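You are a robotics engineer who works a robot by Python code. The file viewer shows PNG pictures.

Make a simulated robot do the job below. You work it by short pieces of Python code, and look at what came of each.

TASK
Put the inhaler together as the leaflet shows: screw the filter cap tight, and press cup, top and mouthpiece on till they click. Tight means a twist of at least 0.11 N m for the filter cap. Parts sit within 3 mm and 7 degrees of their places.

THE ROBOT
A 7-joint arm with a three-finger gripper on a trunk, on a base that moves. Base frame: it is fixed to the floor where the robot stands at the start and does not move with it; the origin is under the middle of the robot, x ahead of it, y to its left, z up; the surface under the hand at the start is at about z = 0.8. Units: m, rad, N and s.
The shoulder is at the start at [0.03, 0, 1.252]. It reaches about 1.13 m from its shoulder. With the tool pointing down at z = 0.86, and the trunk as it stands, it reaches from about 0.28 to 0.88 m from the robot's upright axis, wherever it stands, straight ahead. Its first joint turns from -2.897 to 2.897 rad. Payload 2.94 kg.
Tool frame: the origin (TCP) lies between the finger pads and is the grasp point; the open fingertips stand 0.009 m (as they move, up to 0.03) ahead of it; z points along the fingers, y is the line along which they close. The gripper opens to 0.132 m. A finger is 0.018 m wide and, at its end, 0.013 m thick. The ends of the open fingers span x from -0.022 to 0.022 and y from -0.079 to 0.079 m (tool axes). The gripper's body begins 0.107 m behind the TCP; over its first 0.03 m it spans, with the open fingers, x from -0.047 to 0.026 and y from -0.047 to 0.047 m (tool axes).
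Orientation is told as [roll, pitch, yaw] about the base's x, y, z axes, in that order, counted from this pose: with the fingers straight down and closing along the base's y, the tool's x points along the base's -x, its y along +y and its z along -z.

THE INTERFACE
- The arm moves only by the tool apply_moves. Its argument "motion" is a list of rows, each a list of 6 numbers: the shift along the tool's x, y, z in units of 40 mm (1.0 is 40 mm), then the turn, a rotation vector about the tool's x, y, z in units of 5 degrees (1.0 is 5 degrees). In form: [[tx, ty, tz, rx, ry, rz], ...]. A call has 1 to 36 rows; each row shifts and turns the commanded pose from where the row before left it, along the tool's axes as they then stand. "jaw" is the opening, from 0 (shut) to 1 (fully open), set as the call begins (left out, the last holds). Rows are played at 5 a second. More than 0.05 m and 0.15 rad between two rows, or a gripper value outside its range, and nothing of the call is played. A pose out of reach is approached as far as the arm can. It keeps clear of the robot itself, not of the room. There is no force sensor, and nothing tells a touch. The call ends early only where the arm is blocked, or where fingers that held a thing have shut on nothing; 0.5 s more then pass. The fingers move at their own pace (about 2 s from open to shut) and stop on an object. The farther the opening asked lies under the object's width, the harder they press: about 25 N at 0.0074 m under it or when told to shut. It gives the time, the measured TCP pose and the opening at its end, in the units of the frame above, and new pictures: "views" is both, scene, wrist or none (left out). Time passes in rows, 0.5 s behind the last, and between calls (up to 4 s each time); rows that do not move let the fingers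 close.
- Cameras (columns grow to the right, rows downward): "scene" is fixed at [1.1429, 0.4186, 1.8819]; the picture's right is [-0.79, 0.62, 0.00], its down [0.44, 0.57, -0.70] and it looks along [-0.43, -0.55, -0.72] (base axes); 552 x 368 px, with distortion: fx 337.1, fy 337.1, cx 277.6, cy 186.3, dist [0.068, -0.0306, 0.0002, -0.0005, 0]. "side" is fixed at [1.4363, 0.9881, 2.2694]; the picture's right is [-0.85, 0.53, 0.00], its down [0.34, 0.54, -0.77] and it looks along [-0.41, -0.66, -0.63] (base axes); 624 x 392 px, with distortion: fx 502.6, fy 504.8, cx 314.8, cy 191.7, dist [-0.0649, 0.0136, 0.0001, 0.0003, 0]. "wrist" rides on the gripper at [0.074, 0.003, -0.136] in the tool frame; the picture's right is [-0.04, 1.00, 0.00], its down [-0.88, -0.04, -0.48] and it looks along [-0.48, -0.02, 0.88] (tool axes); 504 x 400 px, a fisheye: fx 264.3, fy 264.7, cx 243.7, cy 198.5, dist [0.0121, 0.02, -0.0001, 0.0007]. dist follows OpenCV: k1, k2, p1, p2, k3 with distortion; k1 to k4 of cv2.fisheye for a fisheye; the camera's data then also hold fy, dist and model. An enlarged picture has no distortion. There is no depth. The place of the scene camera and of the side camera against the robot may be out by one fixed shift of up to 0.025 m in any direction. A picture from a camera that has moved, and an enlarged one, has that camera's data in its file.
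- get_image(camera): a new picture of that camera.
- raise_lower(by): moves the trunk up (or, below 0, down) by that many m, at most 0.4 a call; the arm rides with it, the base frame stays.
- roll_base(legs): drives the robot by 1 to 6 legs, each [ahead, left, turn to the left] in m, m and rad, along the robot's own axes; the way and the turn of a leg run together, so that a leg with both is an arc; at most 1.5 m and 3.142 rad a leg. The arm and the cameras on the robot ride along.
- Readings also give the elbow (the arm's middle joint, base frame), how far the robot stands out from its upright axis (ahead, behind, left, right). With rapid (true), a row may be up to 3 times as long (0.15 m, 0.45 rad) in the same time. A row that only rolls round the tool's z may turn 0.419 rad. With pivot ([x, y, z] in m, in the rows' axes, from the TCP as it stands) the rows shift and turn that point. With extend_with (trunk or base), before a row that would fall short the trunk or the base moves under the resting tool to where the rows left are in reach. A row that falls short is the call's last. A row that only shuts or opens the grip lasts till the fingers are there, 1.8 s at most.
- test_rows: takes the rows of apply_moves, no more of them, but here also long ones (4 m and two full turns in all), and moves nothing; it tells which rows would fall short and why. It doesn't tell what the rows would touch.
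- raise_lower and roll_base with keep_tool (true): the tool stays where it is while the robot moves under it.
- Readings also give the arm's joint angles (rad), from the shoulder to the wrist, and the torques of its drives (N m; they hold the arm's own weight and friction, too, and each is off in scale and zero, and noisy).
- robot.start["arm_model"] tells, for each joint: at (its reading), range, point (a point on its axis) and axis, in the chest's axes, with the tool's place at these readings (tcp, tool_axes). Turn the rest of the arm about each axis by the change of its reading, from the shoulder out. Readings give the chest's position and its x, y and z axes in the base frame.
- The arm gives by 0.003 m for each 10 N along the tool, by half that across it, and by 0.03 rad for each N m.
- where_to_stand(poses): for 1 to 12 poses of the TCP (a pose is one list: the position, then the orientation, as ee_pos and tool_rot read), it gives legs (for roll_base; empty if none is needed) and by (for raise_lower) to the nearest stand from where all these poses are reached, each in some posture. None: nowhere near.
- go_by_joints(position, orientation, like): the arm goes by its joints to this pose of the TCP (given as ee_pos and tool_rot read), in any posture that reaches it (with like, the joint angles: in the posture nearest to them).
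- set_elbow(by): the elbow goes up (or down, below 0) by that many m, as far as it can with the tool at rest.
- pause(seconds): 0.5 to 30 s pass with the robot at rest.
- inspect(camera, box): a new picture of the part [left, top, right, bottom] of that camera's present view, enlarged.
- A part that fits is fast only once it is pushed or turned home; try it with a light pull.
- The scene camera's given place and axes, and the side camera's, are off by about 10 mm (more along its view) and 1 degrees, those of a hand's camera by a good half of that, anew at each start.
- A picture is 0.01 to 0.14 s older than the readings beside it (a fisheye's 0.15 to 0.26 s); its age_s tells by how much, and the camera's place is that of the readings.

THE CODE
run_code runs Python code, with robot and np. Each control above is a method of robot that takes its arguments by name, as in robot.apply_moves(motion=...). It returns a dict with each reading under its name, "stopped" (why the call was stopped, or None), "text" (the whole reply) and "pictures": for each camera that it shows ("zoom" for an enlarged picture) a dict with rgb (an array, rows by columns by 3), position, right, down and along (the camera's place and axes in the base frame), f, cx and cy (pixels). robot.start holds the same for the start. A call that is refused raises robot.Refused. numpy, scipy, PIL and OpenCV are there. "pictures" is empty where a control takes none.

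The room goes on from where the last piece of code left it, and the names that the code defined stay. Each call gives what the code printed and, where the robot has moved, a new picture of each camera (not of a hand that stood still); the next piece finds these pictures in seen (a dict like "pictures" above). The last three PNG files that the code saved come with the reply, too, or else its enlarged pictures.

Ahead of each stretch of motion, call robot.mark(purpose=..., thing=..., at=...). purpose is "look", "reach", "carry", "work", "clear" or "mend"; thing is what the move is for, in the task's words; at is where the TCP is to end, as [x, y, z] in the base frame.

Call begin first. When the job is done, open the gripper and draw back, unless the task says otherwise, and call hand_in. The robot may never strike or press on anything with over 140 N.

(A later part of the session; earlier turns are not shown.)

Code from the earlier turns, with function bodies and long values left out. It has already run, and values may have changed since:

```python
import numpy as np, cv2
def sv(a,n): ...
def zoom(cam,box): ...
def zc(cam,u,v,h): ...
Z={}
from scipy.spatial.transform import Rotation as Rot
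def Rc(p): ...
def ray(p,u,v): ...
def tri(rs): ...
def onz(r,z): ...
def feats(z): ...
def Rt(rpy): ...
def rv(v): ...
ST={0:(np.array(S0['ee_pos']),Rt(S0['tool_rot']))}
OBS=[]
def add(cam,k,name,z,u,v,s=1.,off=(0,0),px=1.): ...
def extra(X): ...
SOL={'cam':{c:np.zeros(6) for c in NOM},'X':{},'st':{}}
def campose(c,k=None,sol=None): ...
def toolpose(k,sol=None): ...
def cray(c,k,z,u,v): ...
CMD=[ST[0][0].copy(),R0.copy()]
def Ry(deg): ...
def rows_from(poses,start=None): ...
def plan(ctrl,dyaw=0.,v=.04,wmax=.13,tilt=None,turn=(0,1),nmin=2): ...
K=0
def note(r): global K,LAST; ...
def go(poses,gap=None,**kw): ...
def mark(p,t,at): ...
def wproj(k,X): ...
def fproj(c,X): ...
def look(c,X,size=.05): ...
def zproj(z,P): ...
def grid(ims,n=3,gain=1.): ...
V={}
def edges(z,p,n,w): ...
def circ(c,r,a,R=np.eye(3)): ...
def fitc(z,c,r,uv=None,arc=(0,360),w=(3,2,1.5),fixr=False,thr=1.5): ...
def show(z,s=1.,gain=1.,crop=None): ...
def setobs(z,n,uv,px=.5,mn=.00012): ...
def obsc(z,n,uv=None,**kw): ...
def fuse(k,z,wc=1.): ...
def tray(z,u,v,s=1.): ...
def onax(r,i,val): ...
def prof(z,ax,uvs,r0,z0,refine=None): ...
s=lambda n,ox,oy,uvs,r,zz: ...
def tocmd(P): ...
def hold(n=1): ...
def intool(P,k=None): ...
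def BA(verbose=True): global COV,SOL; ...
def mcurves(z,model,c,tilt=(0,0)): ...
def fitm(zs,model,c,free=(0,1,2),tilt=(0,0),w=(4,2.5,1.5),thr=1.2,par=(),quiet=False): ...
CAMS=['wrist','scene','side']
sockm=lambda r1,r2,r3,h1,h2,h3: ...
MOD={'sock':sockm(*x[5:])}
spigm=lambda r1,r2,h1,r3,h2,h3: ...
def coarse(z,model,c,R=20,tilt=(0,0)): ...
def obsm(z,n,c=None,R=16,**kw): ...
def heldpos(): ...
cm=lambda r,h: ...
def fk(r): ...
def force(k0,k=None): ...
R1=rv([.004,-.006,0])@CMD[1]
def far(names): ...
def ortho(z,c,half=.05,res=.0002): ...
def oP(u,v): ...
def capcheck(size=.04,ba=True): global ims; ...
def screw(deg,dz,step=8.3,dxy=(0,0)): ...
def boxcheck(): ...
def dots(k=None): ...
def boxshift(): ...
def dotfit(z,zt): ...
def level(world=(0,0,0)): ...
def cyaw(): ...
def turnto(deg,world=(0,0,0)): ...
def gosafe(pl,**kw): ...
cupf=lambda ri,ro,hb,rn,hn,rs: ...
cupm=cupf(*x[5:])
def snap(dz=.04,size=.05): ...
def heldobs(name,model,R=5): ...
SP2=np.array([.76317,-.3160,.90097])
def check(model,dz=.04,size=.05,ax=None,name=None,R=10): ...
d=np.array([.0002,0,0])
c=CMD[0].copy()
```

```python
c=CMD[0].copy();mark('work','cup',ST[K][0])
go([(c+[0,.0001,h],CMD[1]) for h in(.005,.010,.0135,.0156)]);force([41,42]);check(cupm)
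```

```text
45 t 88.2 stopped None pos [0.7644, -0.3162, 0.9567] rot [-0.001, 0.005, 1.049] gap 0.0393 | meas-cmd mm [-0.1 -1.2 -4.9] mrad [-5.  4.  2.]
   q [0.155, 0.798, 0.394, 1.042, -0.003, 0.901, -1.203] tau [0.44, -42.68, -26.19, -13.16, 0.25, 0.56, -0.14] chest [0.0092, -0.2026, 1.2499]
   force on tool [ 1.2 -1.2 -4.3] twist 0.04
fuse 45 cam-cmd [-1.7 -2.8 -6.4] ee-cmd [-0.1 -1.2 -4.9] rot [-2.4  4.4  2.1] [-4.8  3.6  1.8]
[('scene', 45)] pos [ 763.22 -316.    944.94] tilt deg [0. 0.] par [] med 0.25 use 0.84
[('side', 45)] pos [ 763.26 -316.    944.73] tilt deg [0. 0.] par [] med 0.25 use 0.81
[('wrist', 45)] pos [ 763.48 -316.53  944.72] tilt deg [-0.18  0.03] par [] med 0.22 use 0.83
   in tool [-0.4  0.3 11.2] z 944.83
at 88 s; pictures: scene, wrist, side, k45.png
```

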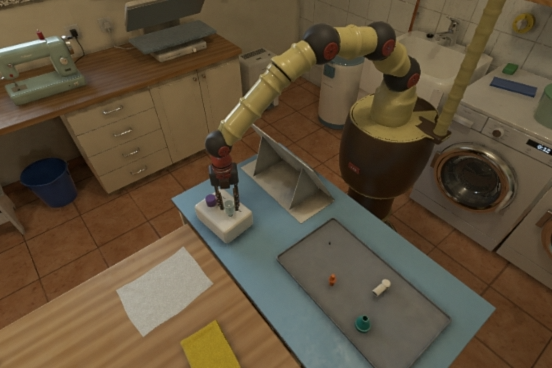

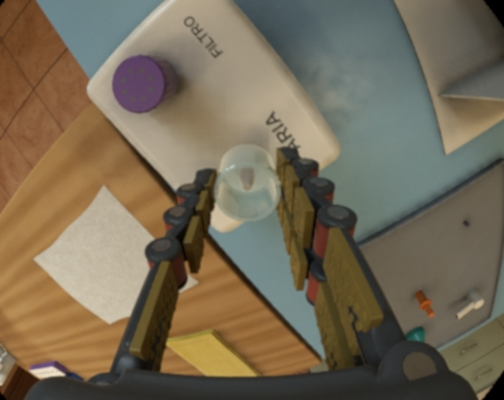

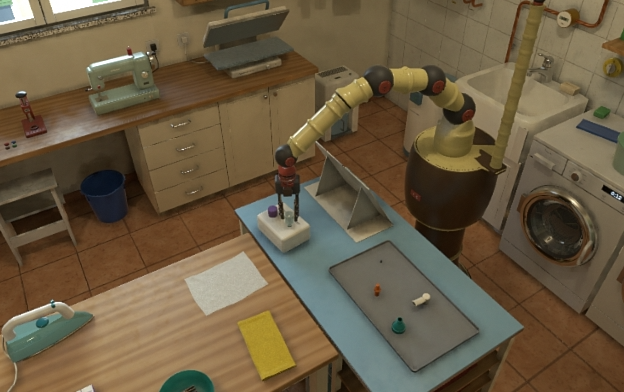

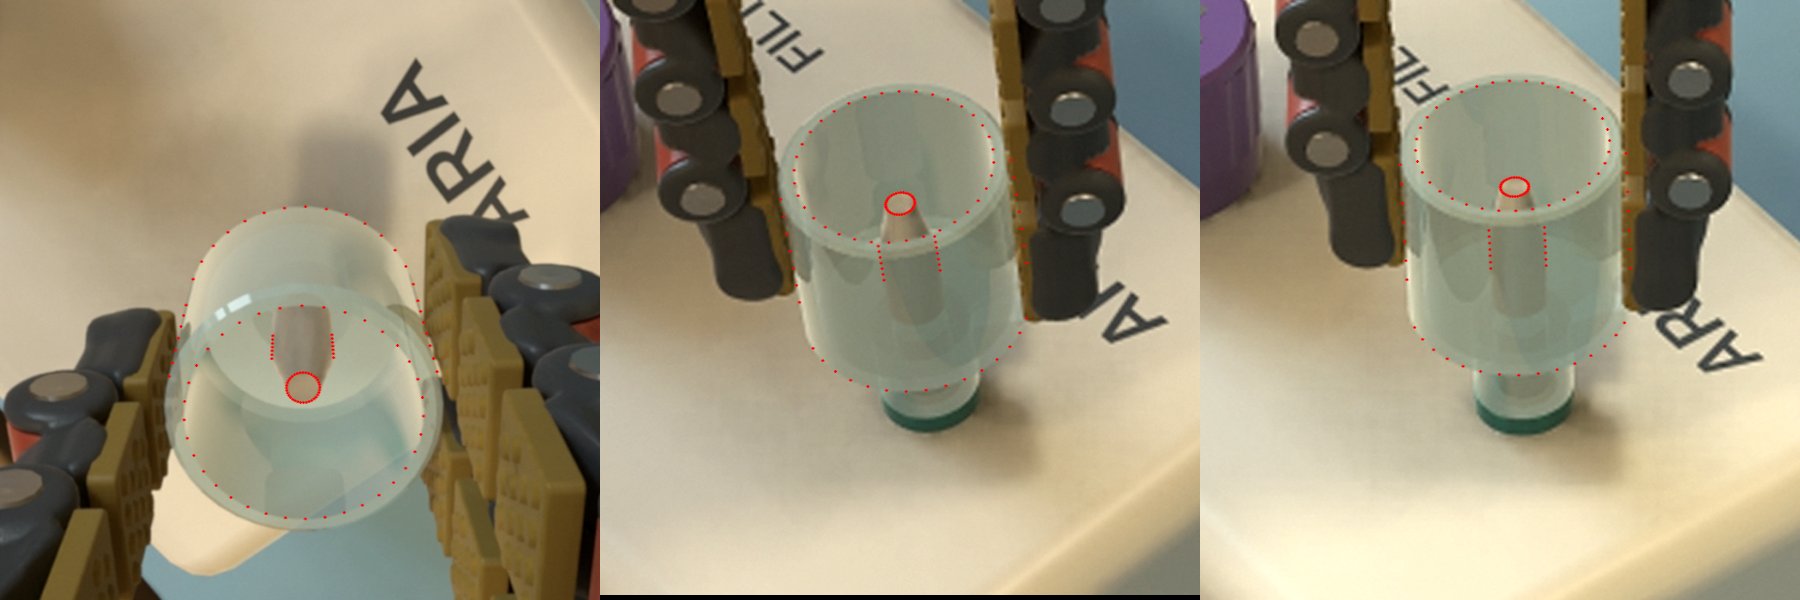

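```python
mark('clear','cup',CMD[0]+[0,0,.04])
go(hold(),gap=.054)
OFF=np.array([-.0025,-.0012,-.002]);tg=SOL['X']['baf']+[0,0,.055]-OFF
mark('reach','orange insert',SOL['X']['baf']+[0,0,.012])
pl=plan([CMD[0]+[0,0,.08],[.66,.03,1.03],tg+[0,0,.05],tg],**turnto(60))
gosafe(pl)
for c in CAMS: V[K,c,'baf']=look(c,SOL['X']['baf']-[0,0,.025],.035)
fuse(K,V[K,'wrist','baf'],0);ims=[]
z=V[K,'wrist','baf'];obsc(z,'baf',zproj(z,coarse(z,MOD['baf'],SOL['X']['baf']))[0]);far(['mouth'])
SOL['X']['cup2']=np.r_[SP2[:2],.9448]
for c in CAMS[1:]: V[K,c,'cup2']=z=look(c,SOL['X']['cup2']-[0,0,.025],.045);fitm([z],cupm,SOL['X']['cup2'],(0,1,3,4));ims.append(show(z,1.4,1.2,252))
BA(['baf']);print(intool(SOL['X']['baf']),toolpose(K)[0]-CMD[0],Rot.from_matrix(toolpose(K)[1]@CMD[1].T).as_rotvec())
baff=lambda rp,rd,hd,hd2,rt,hb:[('full',.0048,0),((-100,100),rp,-.0012),('side',rp,-.003,-.02),((-120,120),rd,hd),('near',rd,hd2),('side',rt,-.045,-.055),('near',rt,hb)]
x=fitm([V[K,'wrist','baf'],V[10,'wrist','baf'],V[1,'wrist','baf'],Z['scene','baf'],Z['side','baf']],baff,SOL['X']['baf'],(3,4),par=[.006,.013,-.0248,-.0268,.0085,-.056],w=(5,3,2,1.5));bafm=baff(*x[5:]);MOD['baf']=bafm
sv(grid([show(z,1,1.3) for z in[V[K,'wrist','baf'],V[10,'wrist','baf'],V[1,'wrist','baf']]]+ims),'a5.png')
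print('tip at 18 mm',onax(tray(V[6,'wrist','held'],161,174),0,.009))
```

```text
46 t 89.3 stopped None pos [0.763, -0.3153, 0.9596] rot [-0.001, 0.005, 1.049] gap 0.054 | meas-cmd mm [-1.5 -0.3 -2. ] mrad [-5.  4.  2.]
   q [0.155, 0.796, 0.393, 1.04, -0.002, 0.908, -1.203] tau [1.13, -40.46, -23.59, -12.66, -0.06, -0.05, -0.17] chest [0.0085, -0.201, 1.2498]
47 t 93.7 stopped None pos [0.6334, 0.0963, 0.9137] rot [-0.001, 0.005, 1.049] gap 0.054 | meas-cmd mm [-2.3 -2.1 -2.3] mrad [-5.  2.  2.]
   q [-0.459, 0.672, 0.52, 1.229, -0.002, 0.717, -0.588] tau [1.1, -36.49, -22.85, -11.05, -0.08, 0.19, -0.19] chest [0.0062, -0.1971, 1.2508]
fuse 47 cam-cmd [-2.8 -1.7 -1. ] ee-cmd [-2.3 -2.1 -2.3] rot [-1.7  0.4  3. ] [-4.8  1.6  1.8]
wrist 47 baf [0.6344 0.0952 0.859 ] r 4.77 [235.2 316.5] rms 0.24 use 0.94
wrist 47 mouth [0.5074 0.2164 0.8395] r 11.02 [224.8 248.7] rms 0.80 use 0.69
[('scene', 47)] pos [ 763.17 -316.12  944.8 ] tilt deg [0.08 0.02] par [] med 0.22 use 0.92
[('side', 47)] pos [ 763.3  -316.01  944.8 ] tilt deg [ 0.13 -0.06] par [] med 0.20 use 0.91
rms 0.31 bad [] base [0.0004 0.     0.0003]
wrist [-0.0024 -0.0012  0.0086  0.0012 -0.0039 -0.0064] [0.0003 0.0002 0.0007 0.0011 0.0008 0.0009]
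baf [0.6335 0.0968 0.859 ] [0.0004 0.0004 0.0007]
[ 0.0002 -0.0017  0.0556] [-0.0035 -0.0004 -0.0014] [-0.0031  0.0012  0.0033]
[('wrist', 47), ('wrist', 10), ('wrist', 1), ('scene', 0), ('side', 0)] pos [633.53  96.83 858.95] tilt deg [ 0.03 -0.12] par [  6.01  12.96 -25.07 -27.05   8.41 -56.13] med 0.25 use 0.90
tip at 18 mm [ 0.009  -0.0088  0.029 ]
at 94 s; pictures: scene, wrist, side, a5.png
```

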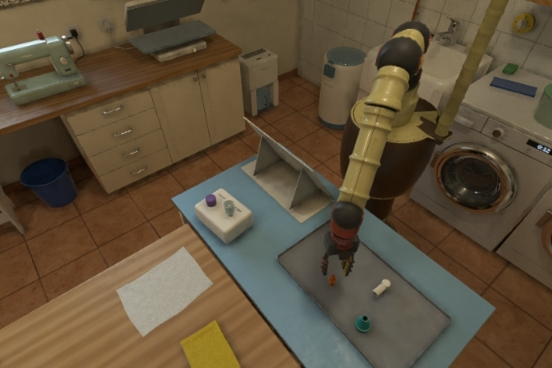

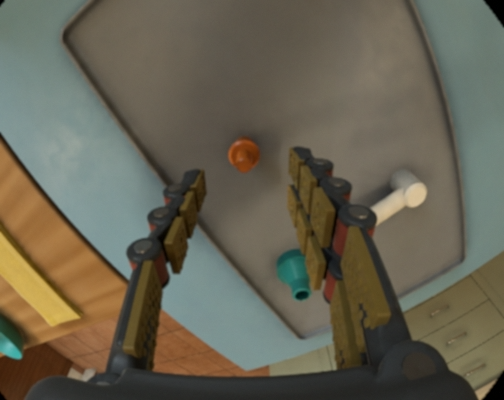

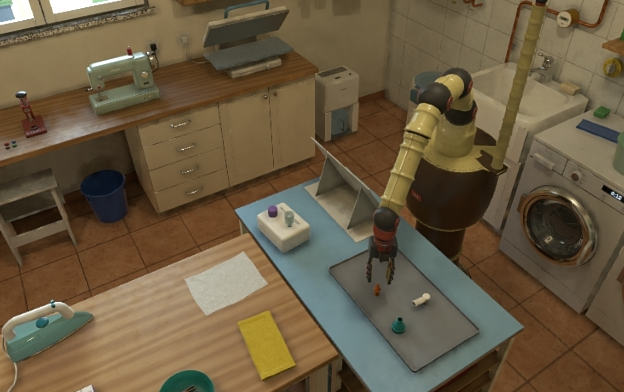

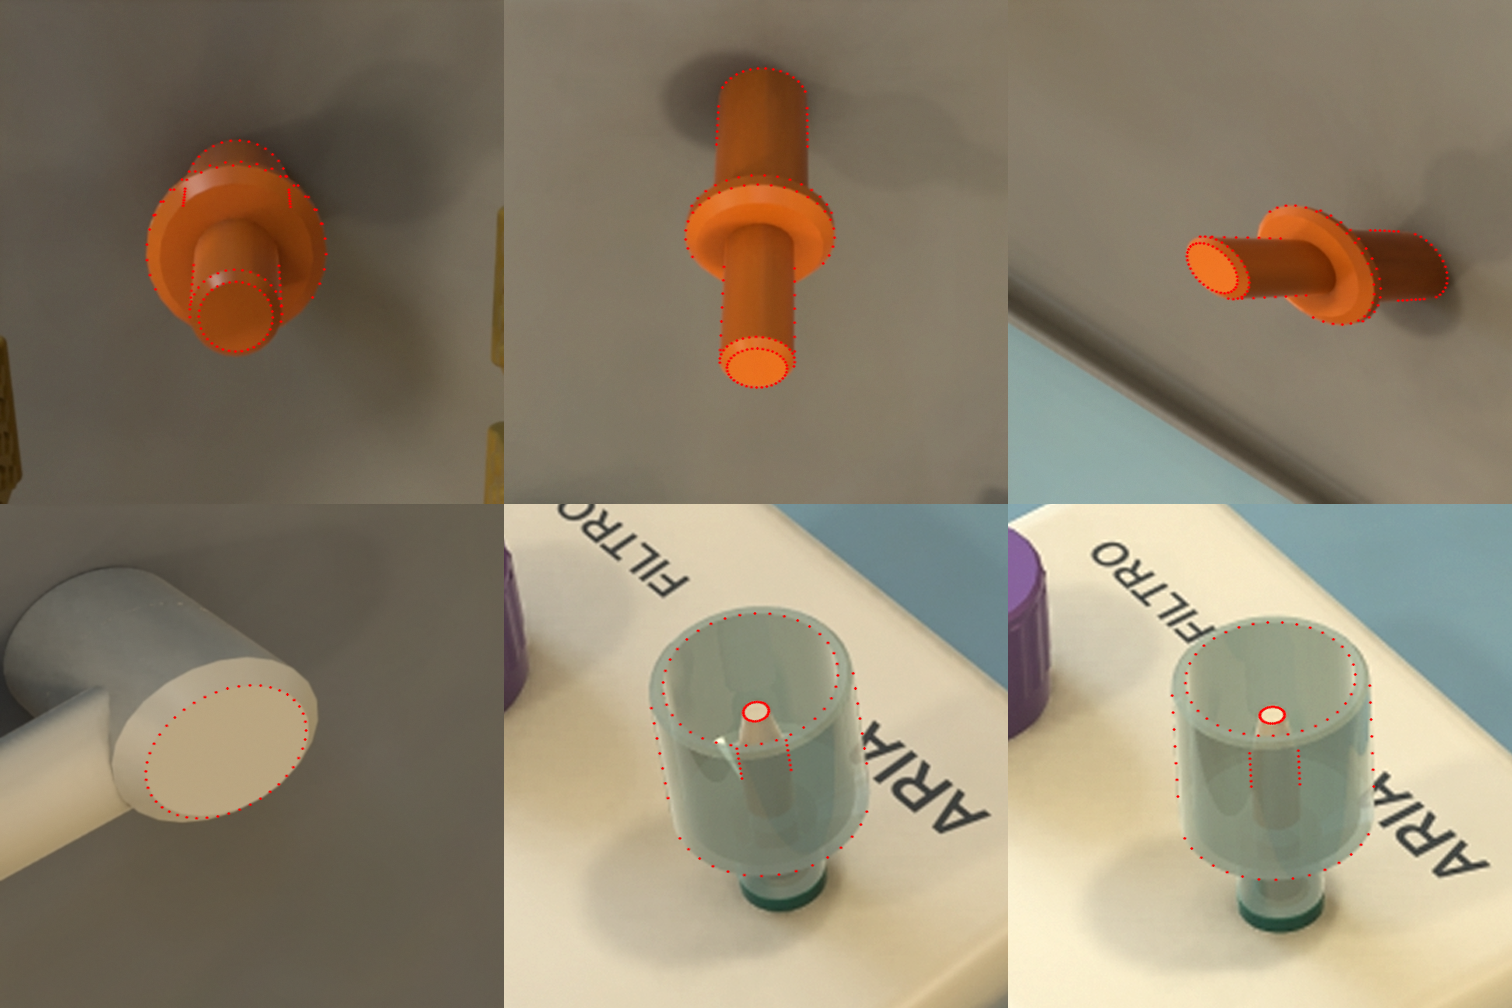

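```python
tg=tocmd(SOL['X']['baf']+[0,0,.0122]-CMD[1]@[0,.0007,0]);mark('reach','orange insert',tg)
go(plan([[tg[0],tg[1],.90],tg],v=.018),gap=.026)
V[K,'wrist','baf']=z=look('wrist',SOL['X']['baf']-[0,0,.02],.03);fuse(K,z,0);x=fitm([z],bafm,coarse(z,bafm,SOL['X']['baf']),(0,1));print(intool(x[:3]));ims=[show(z,1,1.5)]
if np.abs(intool(x[:3])[:2]-[0,.0007]).max()<.001:
    go(hold(),gap=.006)
    V[K,'wrist','baf']=z=look('wrist',SOL['X']['baf']-[0,0,.02],.03);fuse(K,z,0);x=fitm([z],bafm,coarse(z,bafm,SOL['X']['baf']),(0,1,3,4));print(intool(x[:3]));ims.append(show(z,1,1.5))
    ims.append(show(look('side',SOL['X']['baf']-[0,0,.02],.04),1.4,1.5,252))
sv(grid(ims),'a6.png')
```

```text
48 t 94.9 stopped None pos [0.635, 0.0965, 0.8718] rot [0.002, 0.0, 1.049] gap 0.026 | meas-cmd mm [-2.7 -0.4 -0.7] mrad [1. 2. 2.]
   q [-0.456, 0.742, 0.534, 1.192, 0.002, 0.667, -0.595] tau [1.06, -38.21, -22.09, -10.34, -0.12, -0.03, -0.19] chest [0.0063, -0.1971, 1.2508]
fuse 48 cam-cmd [-1.9 -2.2 -1.4] ee-cmd [-2.7 -0.4 -0.7] rot [0.  2.1 2.5] [1.  1.7 1.8]
[('wrist', 48)] pos [634.81  97.2  858.95] tilt deg [0. 0.] par [] med 0.47 use 0.85
[-0.0011  0.0013  0.0125]
at 95 s; pictures: scene, wrist, side, a6.png
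```

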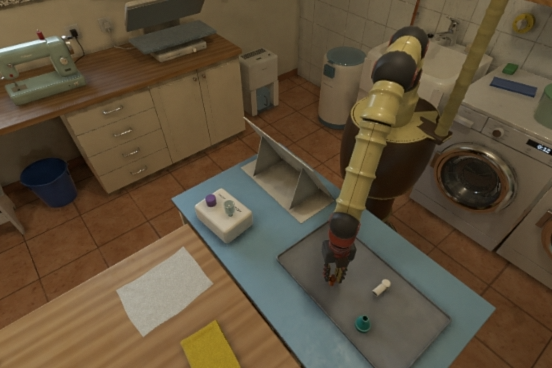

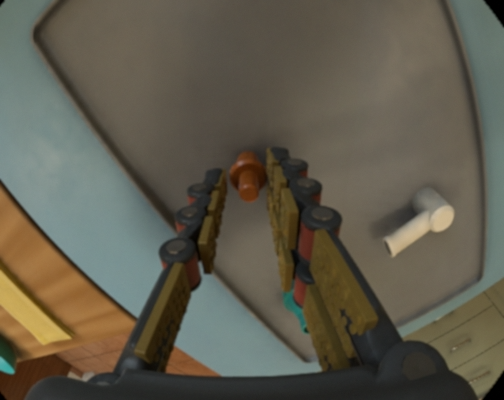

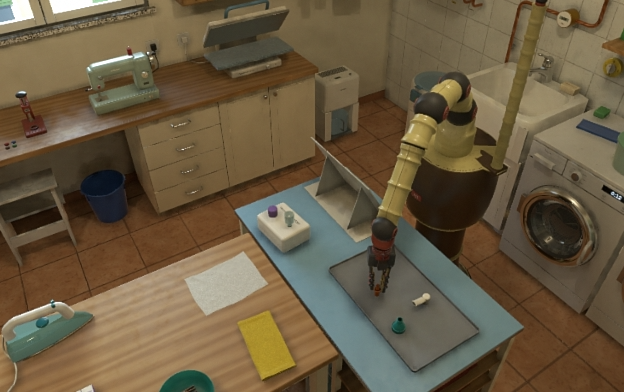

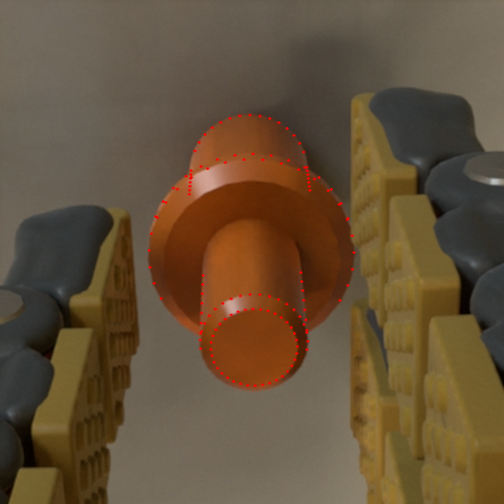

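```python
c=CMD[0]+CMD[1]@[-.0008,.0004,0]
go([(c,CMD[1])]*3,gap=.006)
V[K,'wrist','baf']=z=look('wrist',SOL['X']['baf']-[0,0,.02],.03);fuse(K,z,0);x=fitm([z],bafm,coarse(z,bafm,SOL['X']['baf']),(0,1,3,4));print(intool(x[:3]));ims=[show(z,1,1.5)]
for c in CAMS[1:]: z=look(c,SOL['X']['baf']-[0,0,.02],.04);fitm([z],bafm,SOL['X']['baf'],(0,1,3,4));ims.append(show(z,1.4,1.5,252))
sv(grid(ims),'a7.png')
```

```text
49 t 96.8 stopped None pos [0.6345, 0.0971, 0.8715] rot [0.001, 0.003, 1.049] gap 0.0101 | meas-cmd mm [-3.2 -0.7 -1. ] mrad [-2.  2.  2.]
   q [-0.457, 0.745, 0.532, 1.19, 0.002, 0.672, -0.592] tau [0.92, -37.66, -22.86, -10.77, -0.12, 0.06, -0.11] chest [0.0063, -0.1971, 1.2508]
fuse 49 cam-cmd [-3.8 -1.9 -2.8] ee-cmd [-3.2 -0.7 -1. ] rot [-1.2  4.4  3.1] [-2.1  2.4  1.8]
[('wrist', 49)] pos [633.43  96.73 858.95] tilt deg [0.6  0.55] par [] med 0.27 use 0.64
[0.0002 0.0007 0.0117]
[('scene', 49)] pos [633.47  97.3  858.95] tilt deg [0.24 0.08] par [] med 0.46 use 0.60
[('side', 49)] pos [633.97  96.67 858.95] tilt deg [0.58 0.68] par [] med 0.25 use 0.68
at 97 s; pictures: scene, wrist, side, a7.png
```

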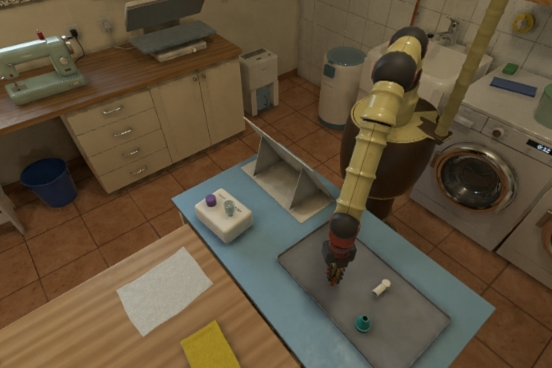

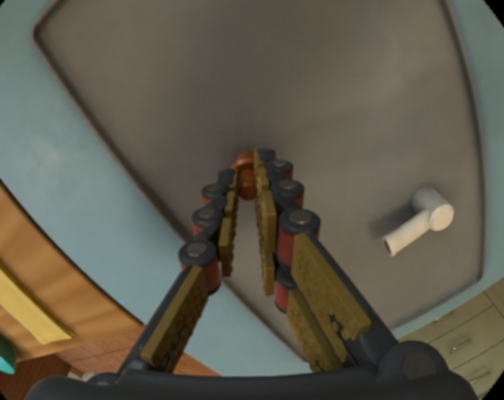

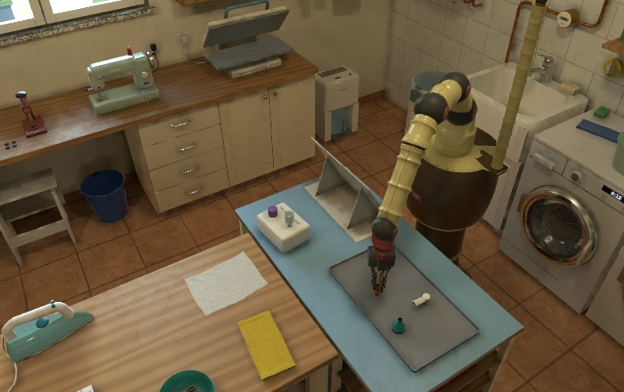

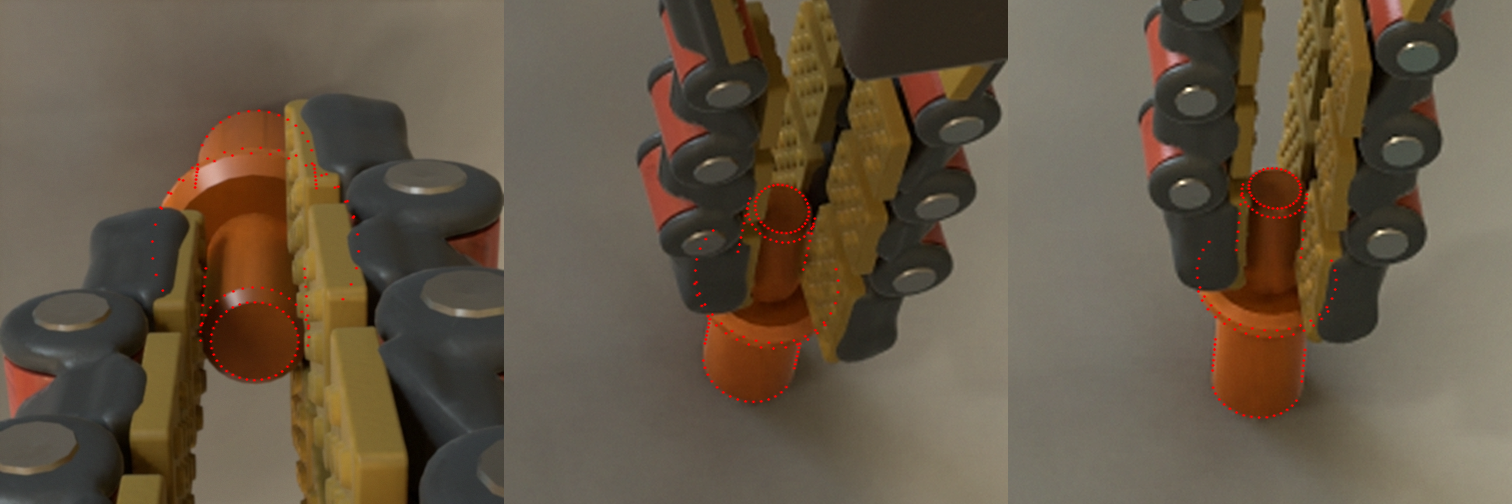

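```python
HT=np.array([.0001,.0007,.012]);OFF=np.array([-.0014,-.0018,-.002])
tg=SOL['X']['cup2']+[0,0,.056+.008]-CMD[1]@HT-OFF
mark('carry','orange insert',tg-[0,0,.041])
pl=plan([CMD[0]+[0,0,.03],CMD[0]+[0,0,.13],[.73,-.2,1.09],tg+[0,0,.05],tg]);print(np.array([p for p,_ in pl]).round(3))
gosafe(pl);snap(.05,.055);ims=[]
def landmarks():
    V[K,'wrist','cap2']=z=look('wrist',SOL['X']['cap2'],.03);obsm(z,'cap2');ims.append(show(z))
landmarks();far(['mouth'])
for c in CAMS:
    z=V[K,c,'held'];z['ov']=mcurves(z,bafm,heldpos())+mcurves(z,cupm,SOL['X']['cup2']);ims.append(show(z,1.2 if c=='wrist' else 1.6,1.3,300))
sv(grid(ims[2:]+ims[:2]),'a8.png')
```

```text
[[ 0.638  0.098  0.885]
 [ 0.638  0.098  0.91 ]
 [ 0.638  0.098  0.948]
 [ 0.642  0.085  0.982]
 [ 0.651  0.056  1.004]
 [ 0.661  0.023  1.02 ]
 [ 0.671 -0.01   1.033]
 [ 0.682 -0.045  1.044]
 [ 0.693 -0.079  1.054]
 [ 0.703 -0.114  1.063]
 [ 0.714 -0.149  1.072]
 [ 0.725 -0.185  1.078]
 [ 0.736 -0.22   1.082]
 [ 0.747 -0.256  1.082]
 [ 0.758 -0.29   1.07 ]
 [ 0.763 -0.309  1.05 ]
 [ 0.765 -0.314  1.032]
 [ 0.765 -0.314  1.023]]
50 t 101.5 stopped None pos [0.764, -0.3142, 1.0199] rot [0.003, 0.002, 1.049] gap 0.0101 | meas-cmd mm [-1.2  0.3 -2.9] mrad [-0.  4.  2.]
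   q [0.154, 0.726, 0.368, 1.054, 0.0, 0.99, -1.203] tau [1.31, -39.65, -24.45, -12.92, -0.29, -0.05, -0.14] chest [0.0082, -0.2019, 1.2507]
fuse 50 cam-cmd [-1.2  0.2 -2.4] ee-cmd [-1.2  0.3 -2.9] rot [-2.   1.5  2.3] [-0.2  3.6  1.8]
[('wrist', 50)] pos [ 790.19 -406.83  915.91] tilt deg [0. 0.] par [] med 0.18 use 1.00
wrist 50 mouth [0.5081 0.2197 0.8395] r 10.99 [242.9 257.5] rms 0.68 use 0.57
at 101 s; pictures: scene, wrist, side, a8.png
```

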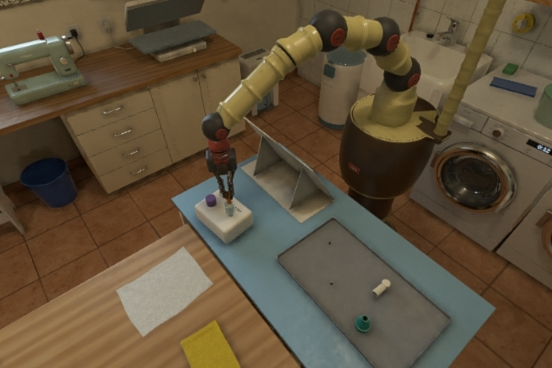

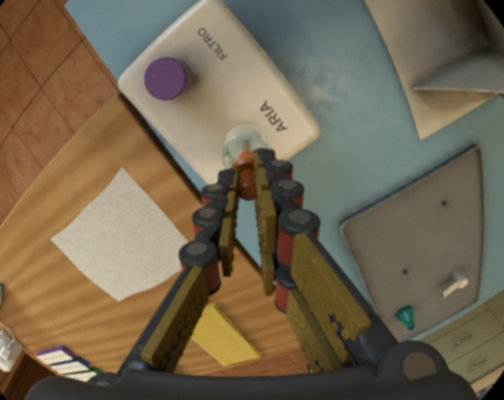

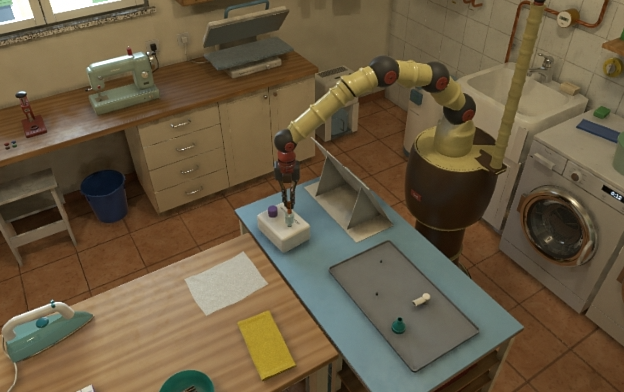

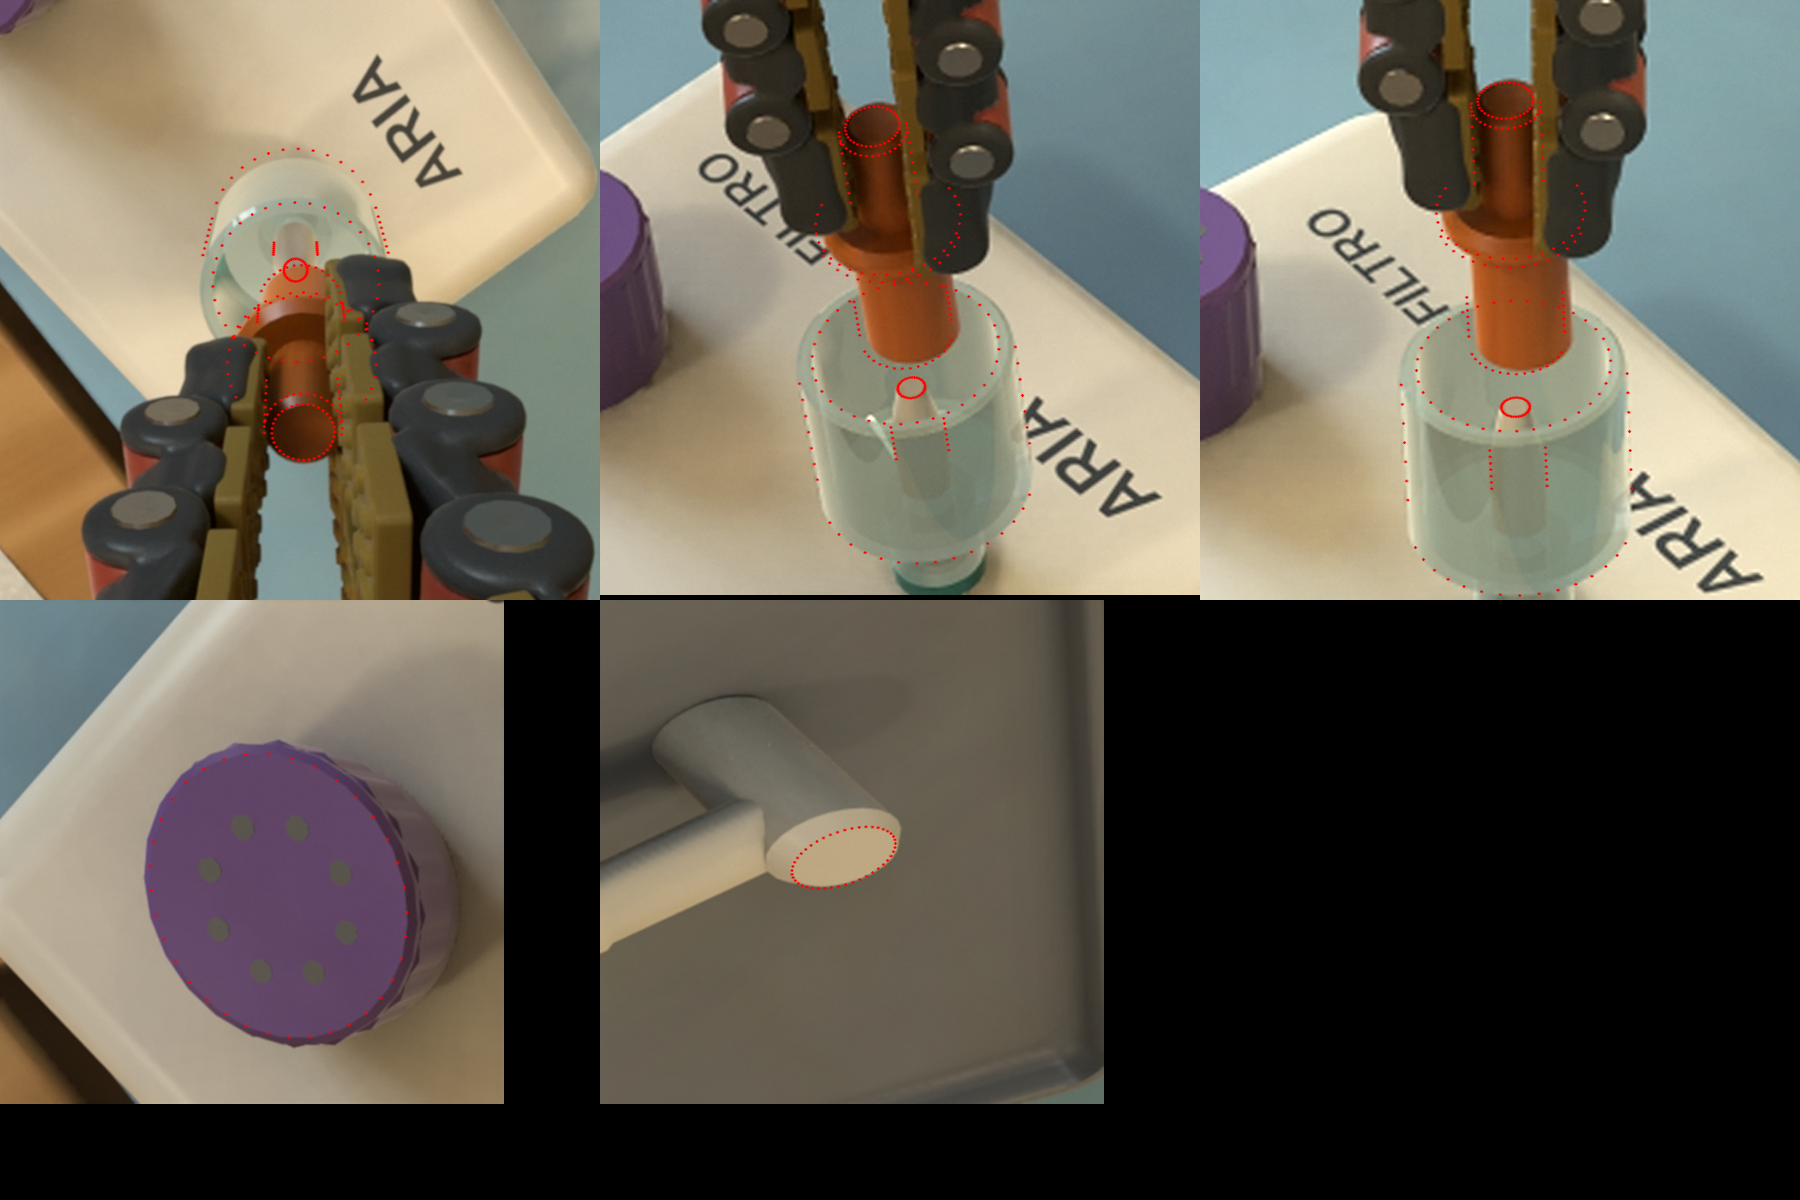

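```python
for c in CAMS: obsm(V[K,c,'held'],'cup2',R=10)
ims=[show(V[K,'wrist','held'],1,1.3)]
BA(['cup2','cap2']);print(heldpos(),toolpose(K)[0]-CMD[0])
for c in CAMS:
    V[K,c,'h2']=z=look(c,heldpos()-[0,0,.028],.035);fitm([z],bafm,coarse(z,bafm,heldpos(),6),(0,1,3,4))
x=fitm([V[K,c,'h2'] for c in CAMS],bafm,heldpos(),(0,1,2,3,4),w=(6,4,2.5,1.5));b=x[:3]+rv([x[3],x[4],0])@[0,0,-.056];print('end - cup',(b-SOL['X']['cup2'])*1e3,intool(x[:3]))
sv(grid([show(V[K,c,'h2'],1 if c=='wrist' else 1.5,1.3,252) for c in CAMS]+ims,4),'a9.png')
```

```text
[('wrist', 50)] pos [ 764.34 -314.28  944.8 ] tilt deg [0. 0.] par [] med 0.30 use 0.50
[('scene', 50)] pos [ 763.18 -316.27  944.8 ] tilt deg [0. 0.] par [] med 0.24 use 0.85
[('side', 50)] pos [ 763.33 -316.13  944.8 ] tilt deg [0. 0.] par [] med 0.24 use 0.86
rms 0.31 bad [] base [0.0005 0.0001 0.0003]
wrist [-0.0023 -0.0012  0.0085  0.0014 -0.0037 -0.0066] [0.0003 0.0002 0.0007 0.0011 0.0008 0.0009]
cap2 [ 0.7893 -0.4083  0.9165] [0.0003 0.0005 0.0008]
cup2 [ 0.7634 -0.3159  0.9451] [0.0003 0.0004 0.0008]
[ 0.7625 -0.3155  1.0082] [-0.002  -0.0012 -0.0026]
[('wrist', 50)] pos [ 762.47 -315.29 1008.24] tilt deg [0.27 0.61] par [] med 0.23 use 0.58
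[('scene', 50)] pos [ 762.32 -314.1  1008.24] tilt deg [0.35 0.54] par [] med 0.21 use 0.64
[('side', 50)] pos [ 762.42 -314.17 1008.24] tilt deg [0.18 0.65] par [] med 0.15 use 0.68
[('wrist', 50), ('scene', 50), ('side', 50)] pos [ 762.6  -315.02 1007.6 ] tilt deg [0.63 1.23] par [] med 0.40 use 0.59
end - cup [-1.9951  1.4659  6.4665] [-0.0003  0.0008  0.0126]
at 101 s; pictures: none, as the robot has not moved
```

```python
x=fitm([V[K,c,'h2'] for c in CAMS],bafm,[.7626,-.3149,1.0076],(0,1,2,3,4),np.radians([.27,.6]),w=(2.5,1.5));HT=intool(x[:3])
R1=rv([-x[3],-x[4],0])@CMD[1];d=(SOL['X']['cup2']-x[:3])*[1,1,0];c=CMD[0]+CMD[1]@HT-R1@HT+d;print(d);assert np.abs(d).max()<.002 and np.abs(x[3:5]).max()<.016
kf=K
go([(c+[0,0,-h],R1) for h in(.004,.010,.015,.019,.023,.027)]);force(kf);check(bafm,ax=SOL['X']['cup2'],R=5)
```

```text
[('wrist', 50), ('scene', 50), ('side', 50)] pos [ 762.6  -315.02 1007.58] tilt deg [0.57 1.24] par [] med 0.43 use 0.57
[ 0.0008 -0.0008 -0.    ]
Traceback (most recent call last):
  File "code57", line 2, in <module>
    R1=rv([-x[3],-x[4],0])@CMD[1];d=(SOL['X']['cup2']-x[:3])*[1,1,0];c=CMD[0]+CMD[1]@HT-R1@HT+d;print(d);assert np.abs(d).max()<.002 and np.abs(x[3:5]).max()<.016
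                                                                                                                ^^^^^^^^^^^^^^^^^^^^^^^^^^^^^^^^^^^^^^^^^^^^^^^^^^
AssertionError
at 101 s; pictures: none, as the robot has not moved
```

```python
bm=[('full',.0048,0),('near',.006,-.0012),((-45,45),.01296,-.0251),((-45,45),.01296,-.0271),('side',.0084,-.045,-.055),('near',.0084,-.0561)]
ims=[]
for c in CAMS:
    z=V[K,c,'h2'];a=fitm([z],bm[:2],coarse(z,bm[:2],x[:3],5),(0,1));b=fitm([z],bm[-1:],coarse(z,bm[-1:],x[:3],8),(0,1));z['ov']=mcurves(z,bm[:2],a[:3])+mcurves(z,bm[-1:],b[:3]);ims.append(show(z,1.2 if c=='wrist' else 1.8,1.3,300))
x=fitm([V[K,c,'h2'] for c in CAMS],bm,x[:3],(0,1,2,3,4),x[3:5])
sv(grid(ims+[show(V[K,c,'h2'],1.2 if c=='wrist' else 1.8,1.3,300) for c in CAMS]),'a9.png')
```

```text
[('wrist', 50)] pos [ 762.63 -315.03 1007.58] tilt deg [0. 0.] par [] med 0.23 use 0.78
[('wrist', 50)] pos [ 762.01 -314.89 1007.58] tilt deg [0. 0.] par [] med 0.01 use 0.73
[('scene', 50)] pos [ 762.09 -314.72 1007.58] tilt deg [0. 0.] par [] med 0.25 use 0.75
[('scene', 50)] pos [ 761.59 -314.28 1007.58] tilt deg [0. 0.] par [] med 0.02 use 1.00
[('side', 50)] pos [ 762.08 -314.86 1007.58] tilt deg [0. 0.] par [] med 0.15 use 0.84
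[('side', 50)] pos [ 761.53 -314.57 1007.58] tilt deg [0. 0.] par [] med 0.02 use 1.00
[('wrist', 50), ('scene', 50), ('side', 50)] pos [ 762.6  -315.03 1007.58] tilt deg [0.64 1.18] par [] med 0.33 use 0.70
at 101 s; pictures: a9.png
```

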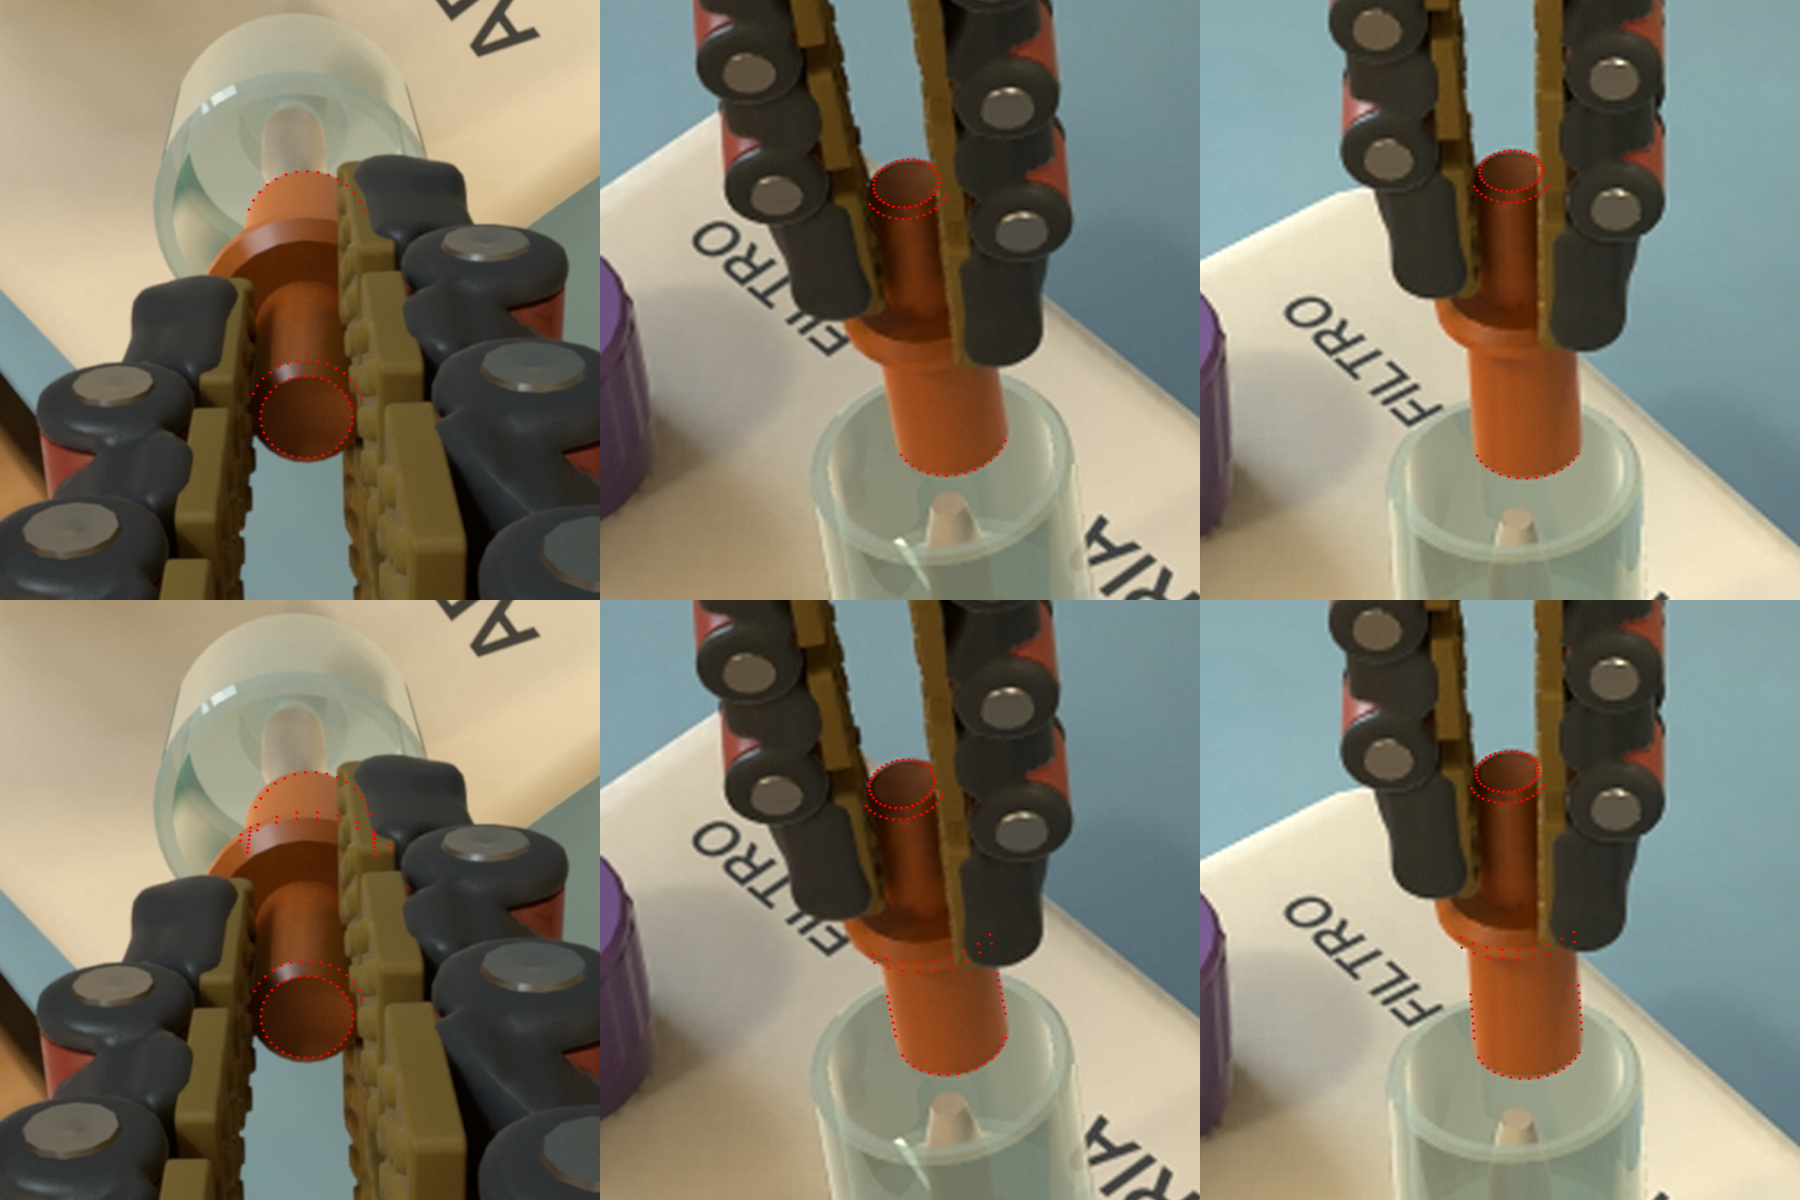

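```python
R1=rv(np.radians([-.3,-.57,0]))@CMD[1];d=np.array([.0011,-.001,0]);c=CMD[0]+CMD[1]@HT-R1@HT+d
kf=K
go([(c+[0,0,-h],R1) for h in(.004,.010,.015,.019,.023,.027)]);force(kf);check(bm,ax=SOL['X']['cup2'],R=5)
```

```text
51 t 103.1 stopped None pos [0.765, -0.3145, 0.9931] rot [-0.006, -0.002, 1.049] gap 0.0101 | meas-cmd mm [-1.2  0.9 -2.7] mrad [4. 4. 2.]
   q [0.155, 0.749, 0.386, 1.052, 0.003, 0.941, -1.206] tau [0.36, -39.9, -24.31, -12.77, -0.17, -0.05, -0.17] chest [0.0082, -0.2021, 1.2507]
   force on tool [-0.1 -0.8 -0. ] twist -0.05
fuse 51 cam-cmd [-0.7 -1.2 -1.6] ee-cmd [-1.2  0.9 -2.7] rot [5.1 0.9 2.1] [4.  3.8 1.8]
[('scene', 51)] pos [ 763.74 -315.87  980.74] tilt deg [0. 0.] par [] med 0.27 use 0.77
[('side', 51)] pos [ 763.72 -315.87  980.75] tilt deg [0. 0.] par [] med 0.28 use 0.84
[('wrist', 51)] pos [ 763.43 -316.99  986.48] tilt deg [ 0.91 -0.28] par [] med 0.24 use 0.65
   in tool [2.2 0.9 7.1] z 980.75
at 103 s; pictures: scene, wrist, side, k51.png
```

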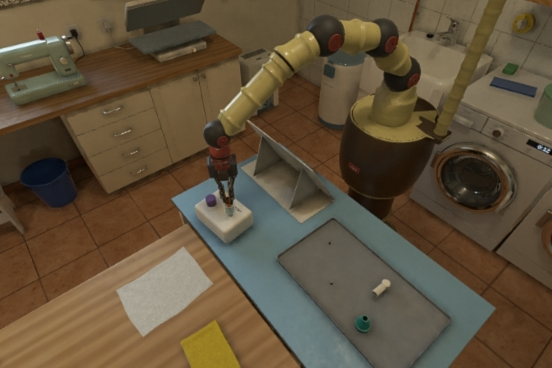

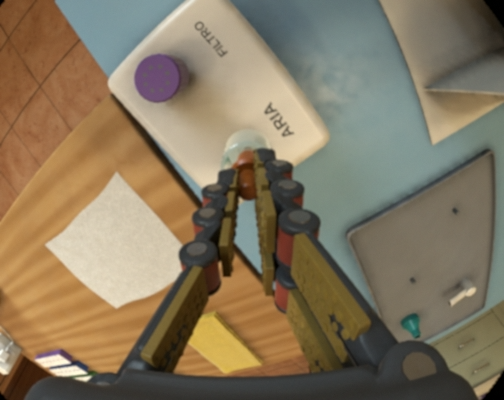

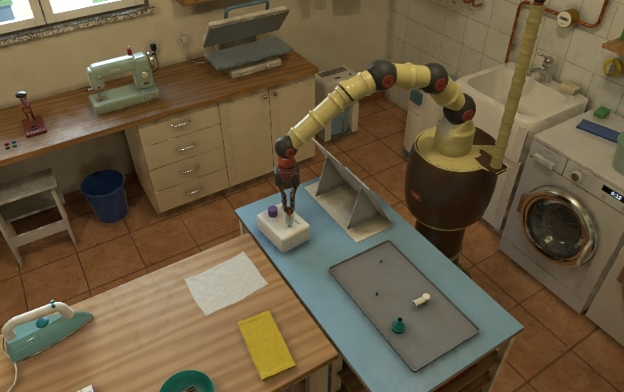

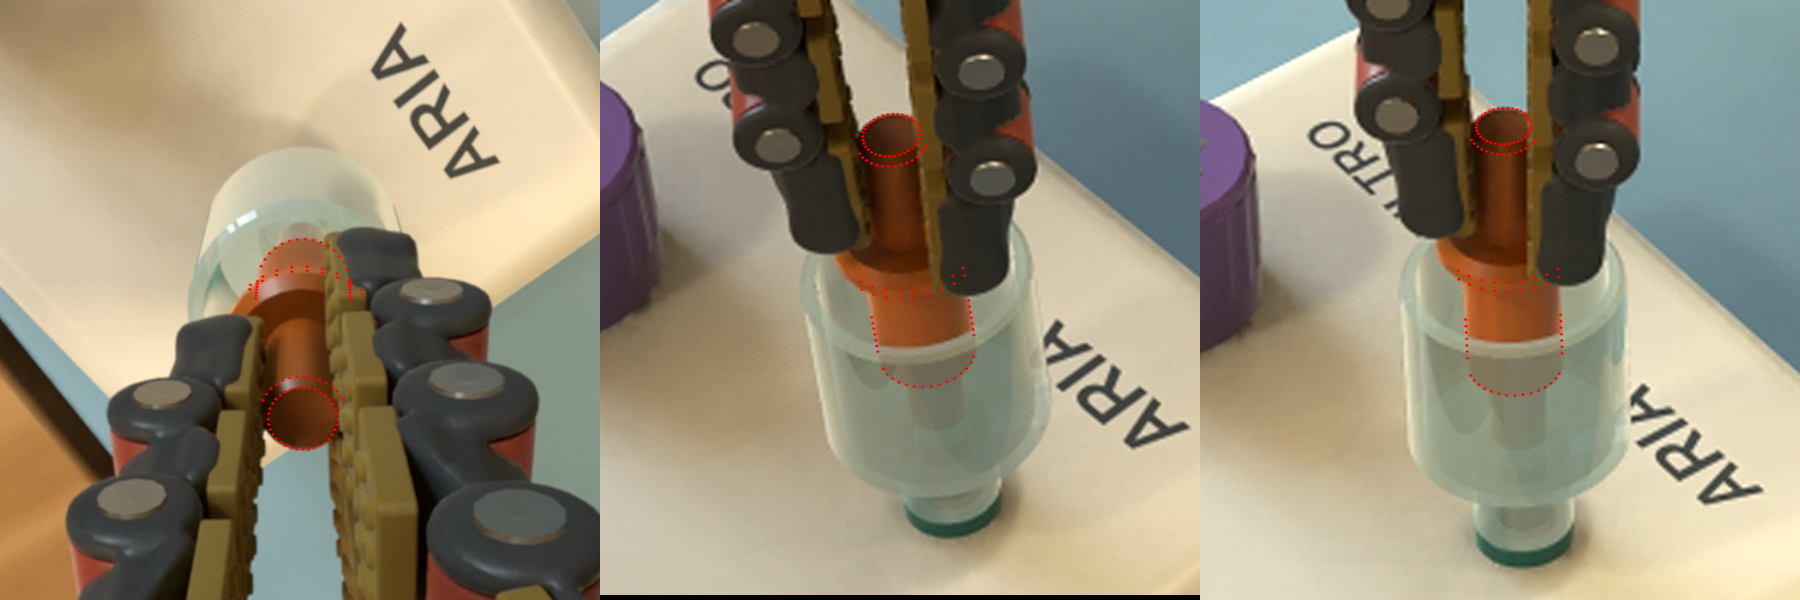

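```python
c=CMD[0]+[-.0002,0,0]
go([(c+[0,0,-h],CMD[1]) for h in(.004,.008,.0115,.014,.0155)]);force([50,51]);check(bm,ax=SOL['X']['cup2'],R=5)
```

```text
52 t 104.8 stopped None pos [0.7637, -0.3156, 0.9788] rot [-0.004, -0.003, 1.049] gap 0.0101 | meas-cmd mm [-2.3 -0.2 -1.5] mrad [6. 5. 2.]
   q [0.157, 0.768, 0.393, 1.047, 0.003, 0.922, -1.208] tau [1.23, -40.3, -24.06, -12.64, -0.09, 0.02, -0.22] chest [0.0082, -0.202, 1.2507]
   force on tool [ 0.3 -0.4 -0.3] twist -0.03
fuse 52 cam-cmd [-1.4 -2.  -2.4] ee-cmd [-2.3 -0.2 -1.5] rot [4.4 2.8 3. ] [5.8 5.  1.8]
[('scene', 52)] pos [ 763.86 -315.87  966.29] tilt deg [0. 0.] par [] med 0.23 use 0.70
[('side', 52)] pos [ 763.72 -315.87  966.21] tilt deg [0. 0.] par [] med 0.24 use 0.77
[('wrist', 52)] pos [ 762.47 -317.67  970.59] tilt deg [0.61 0.01] par [] med 0.27 use 0.61
   in tool [1.9 0.9 7.8] z 966.25
at 105 s; pictures: scene, wrist, side, k52.png
```

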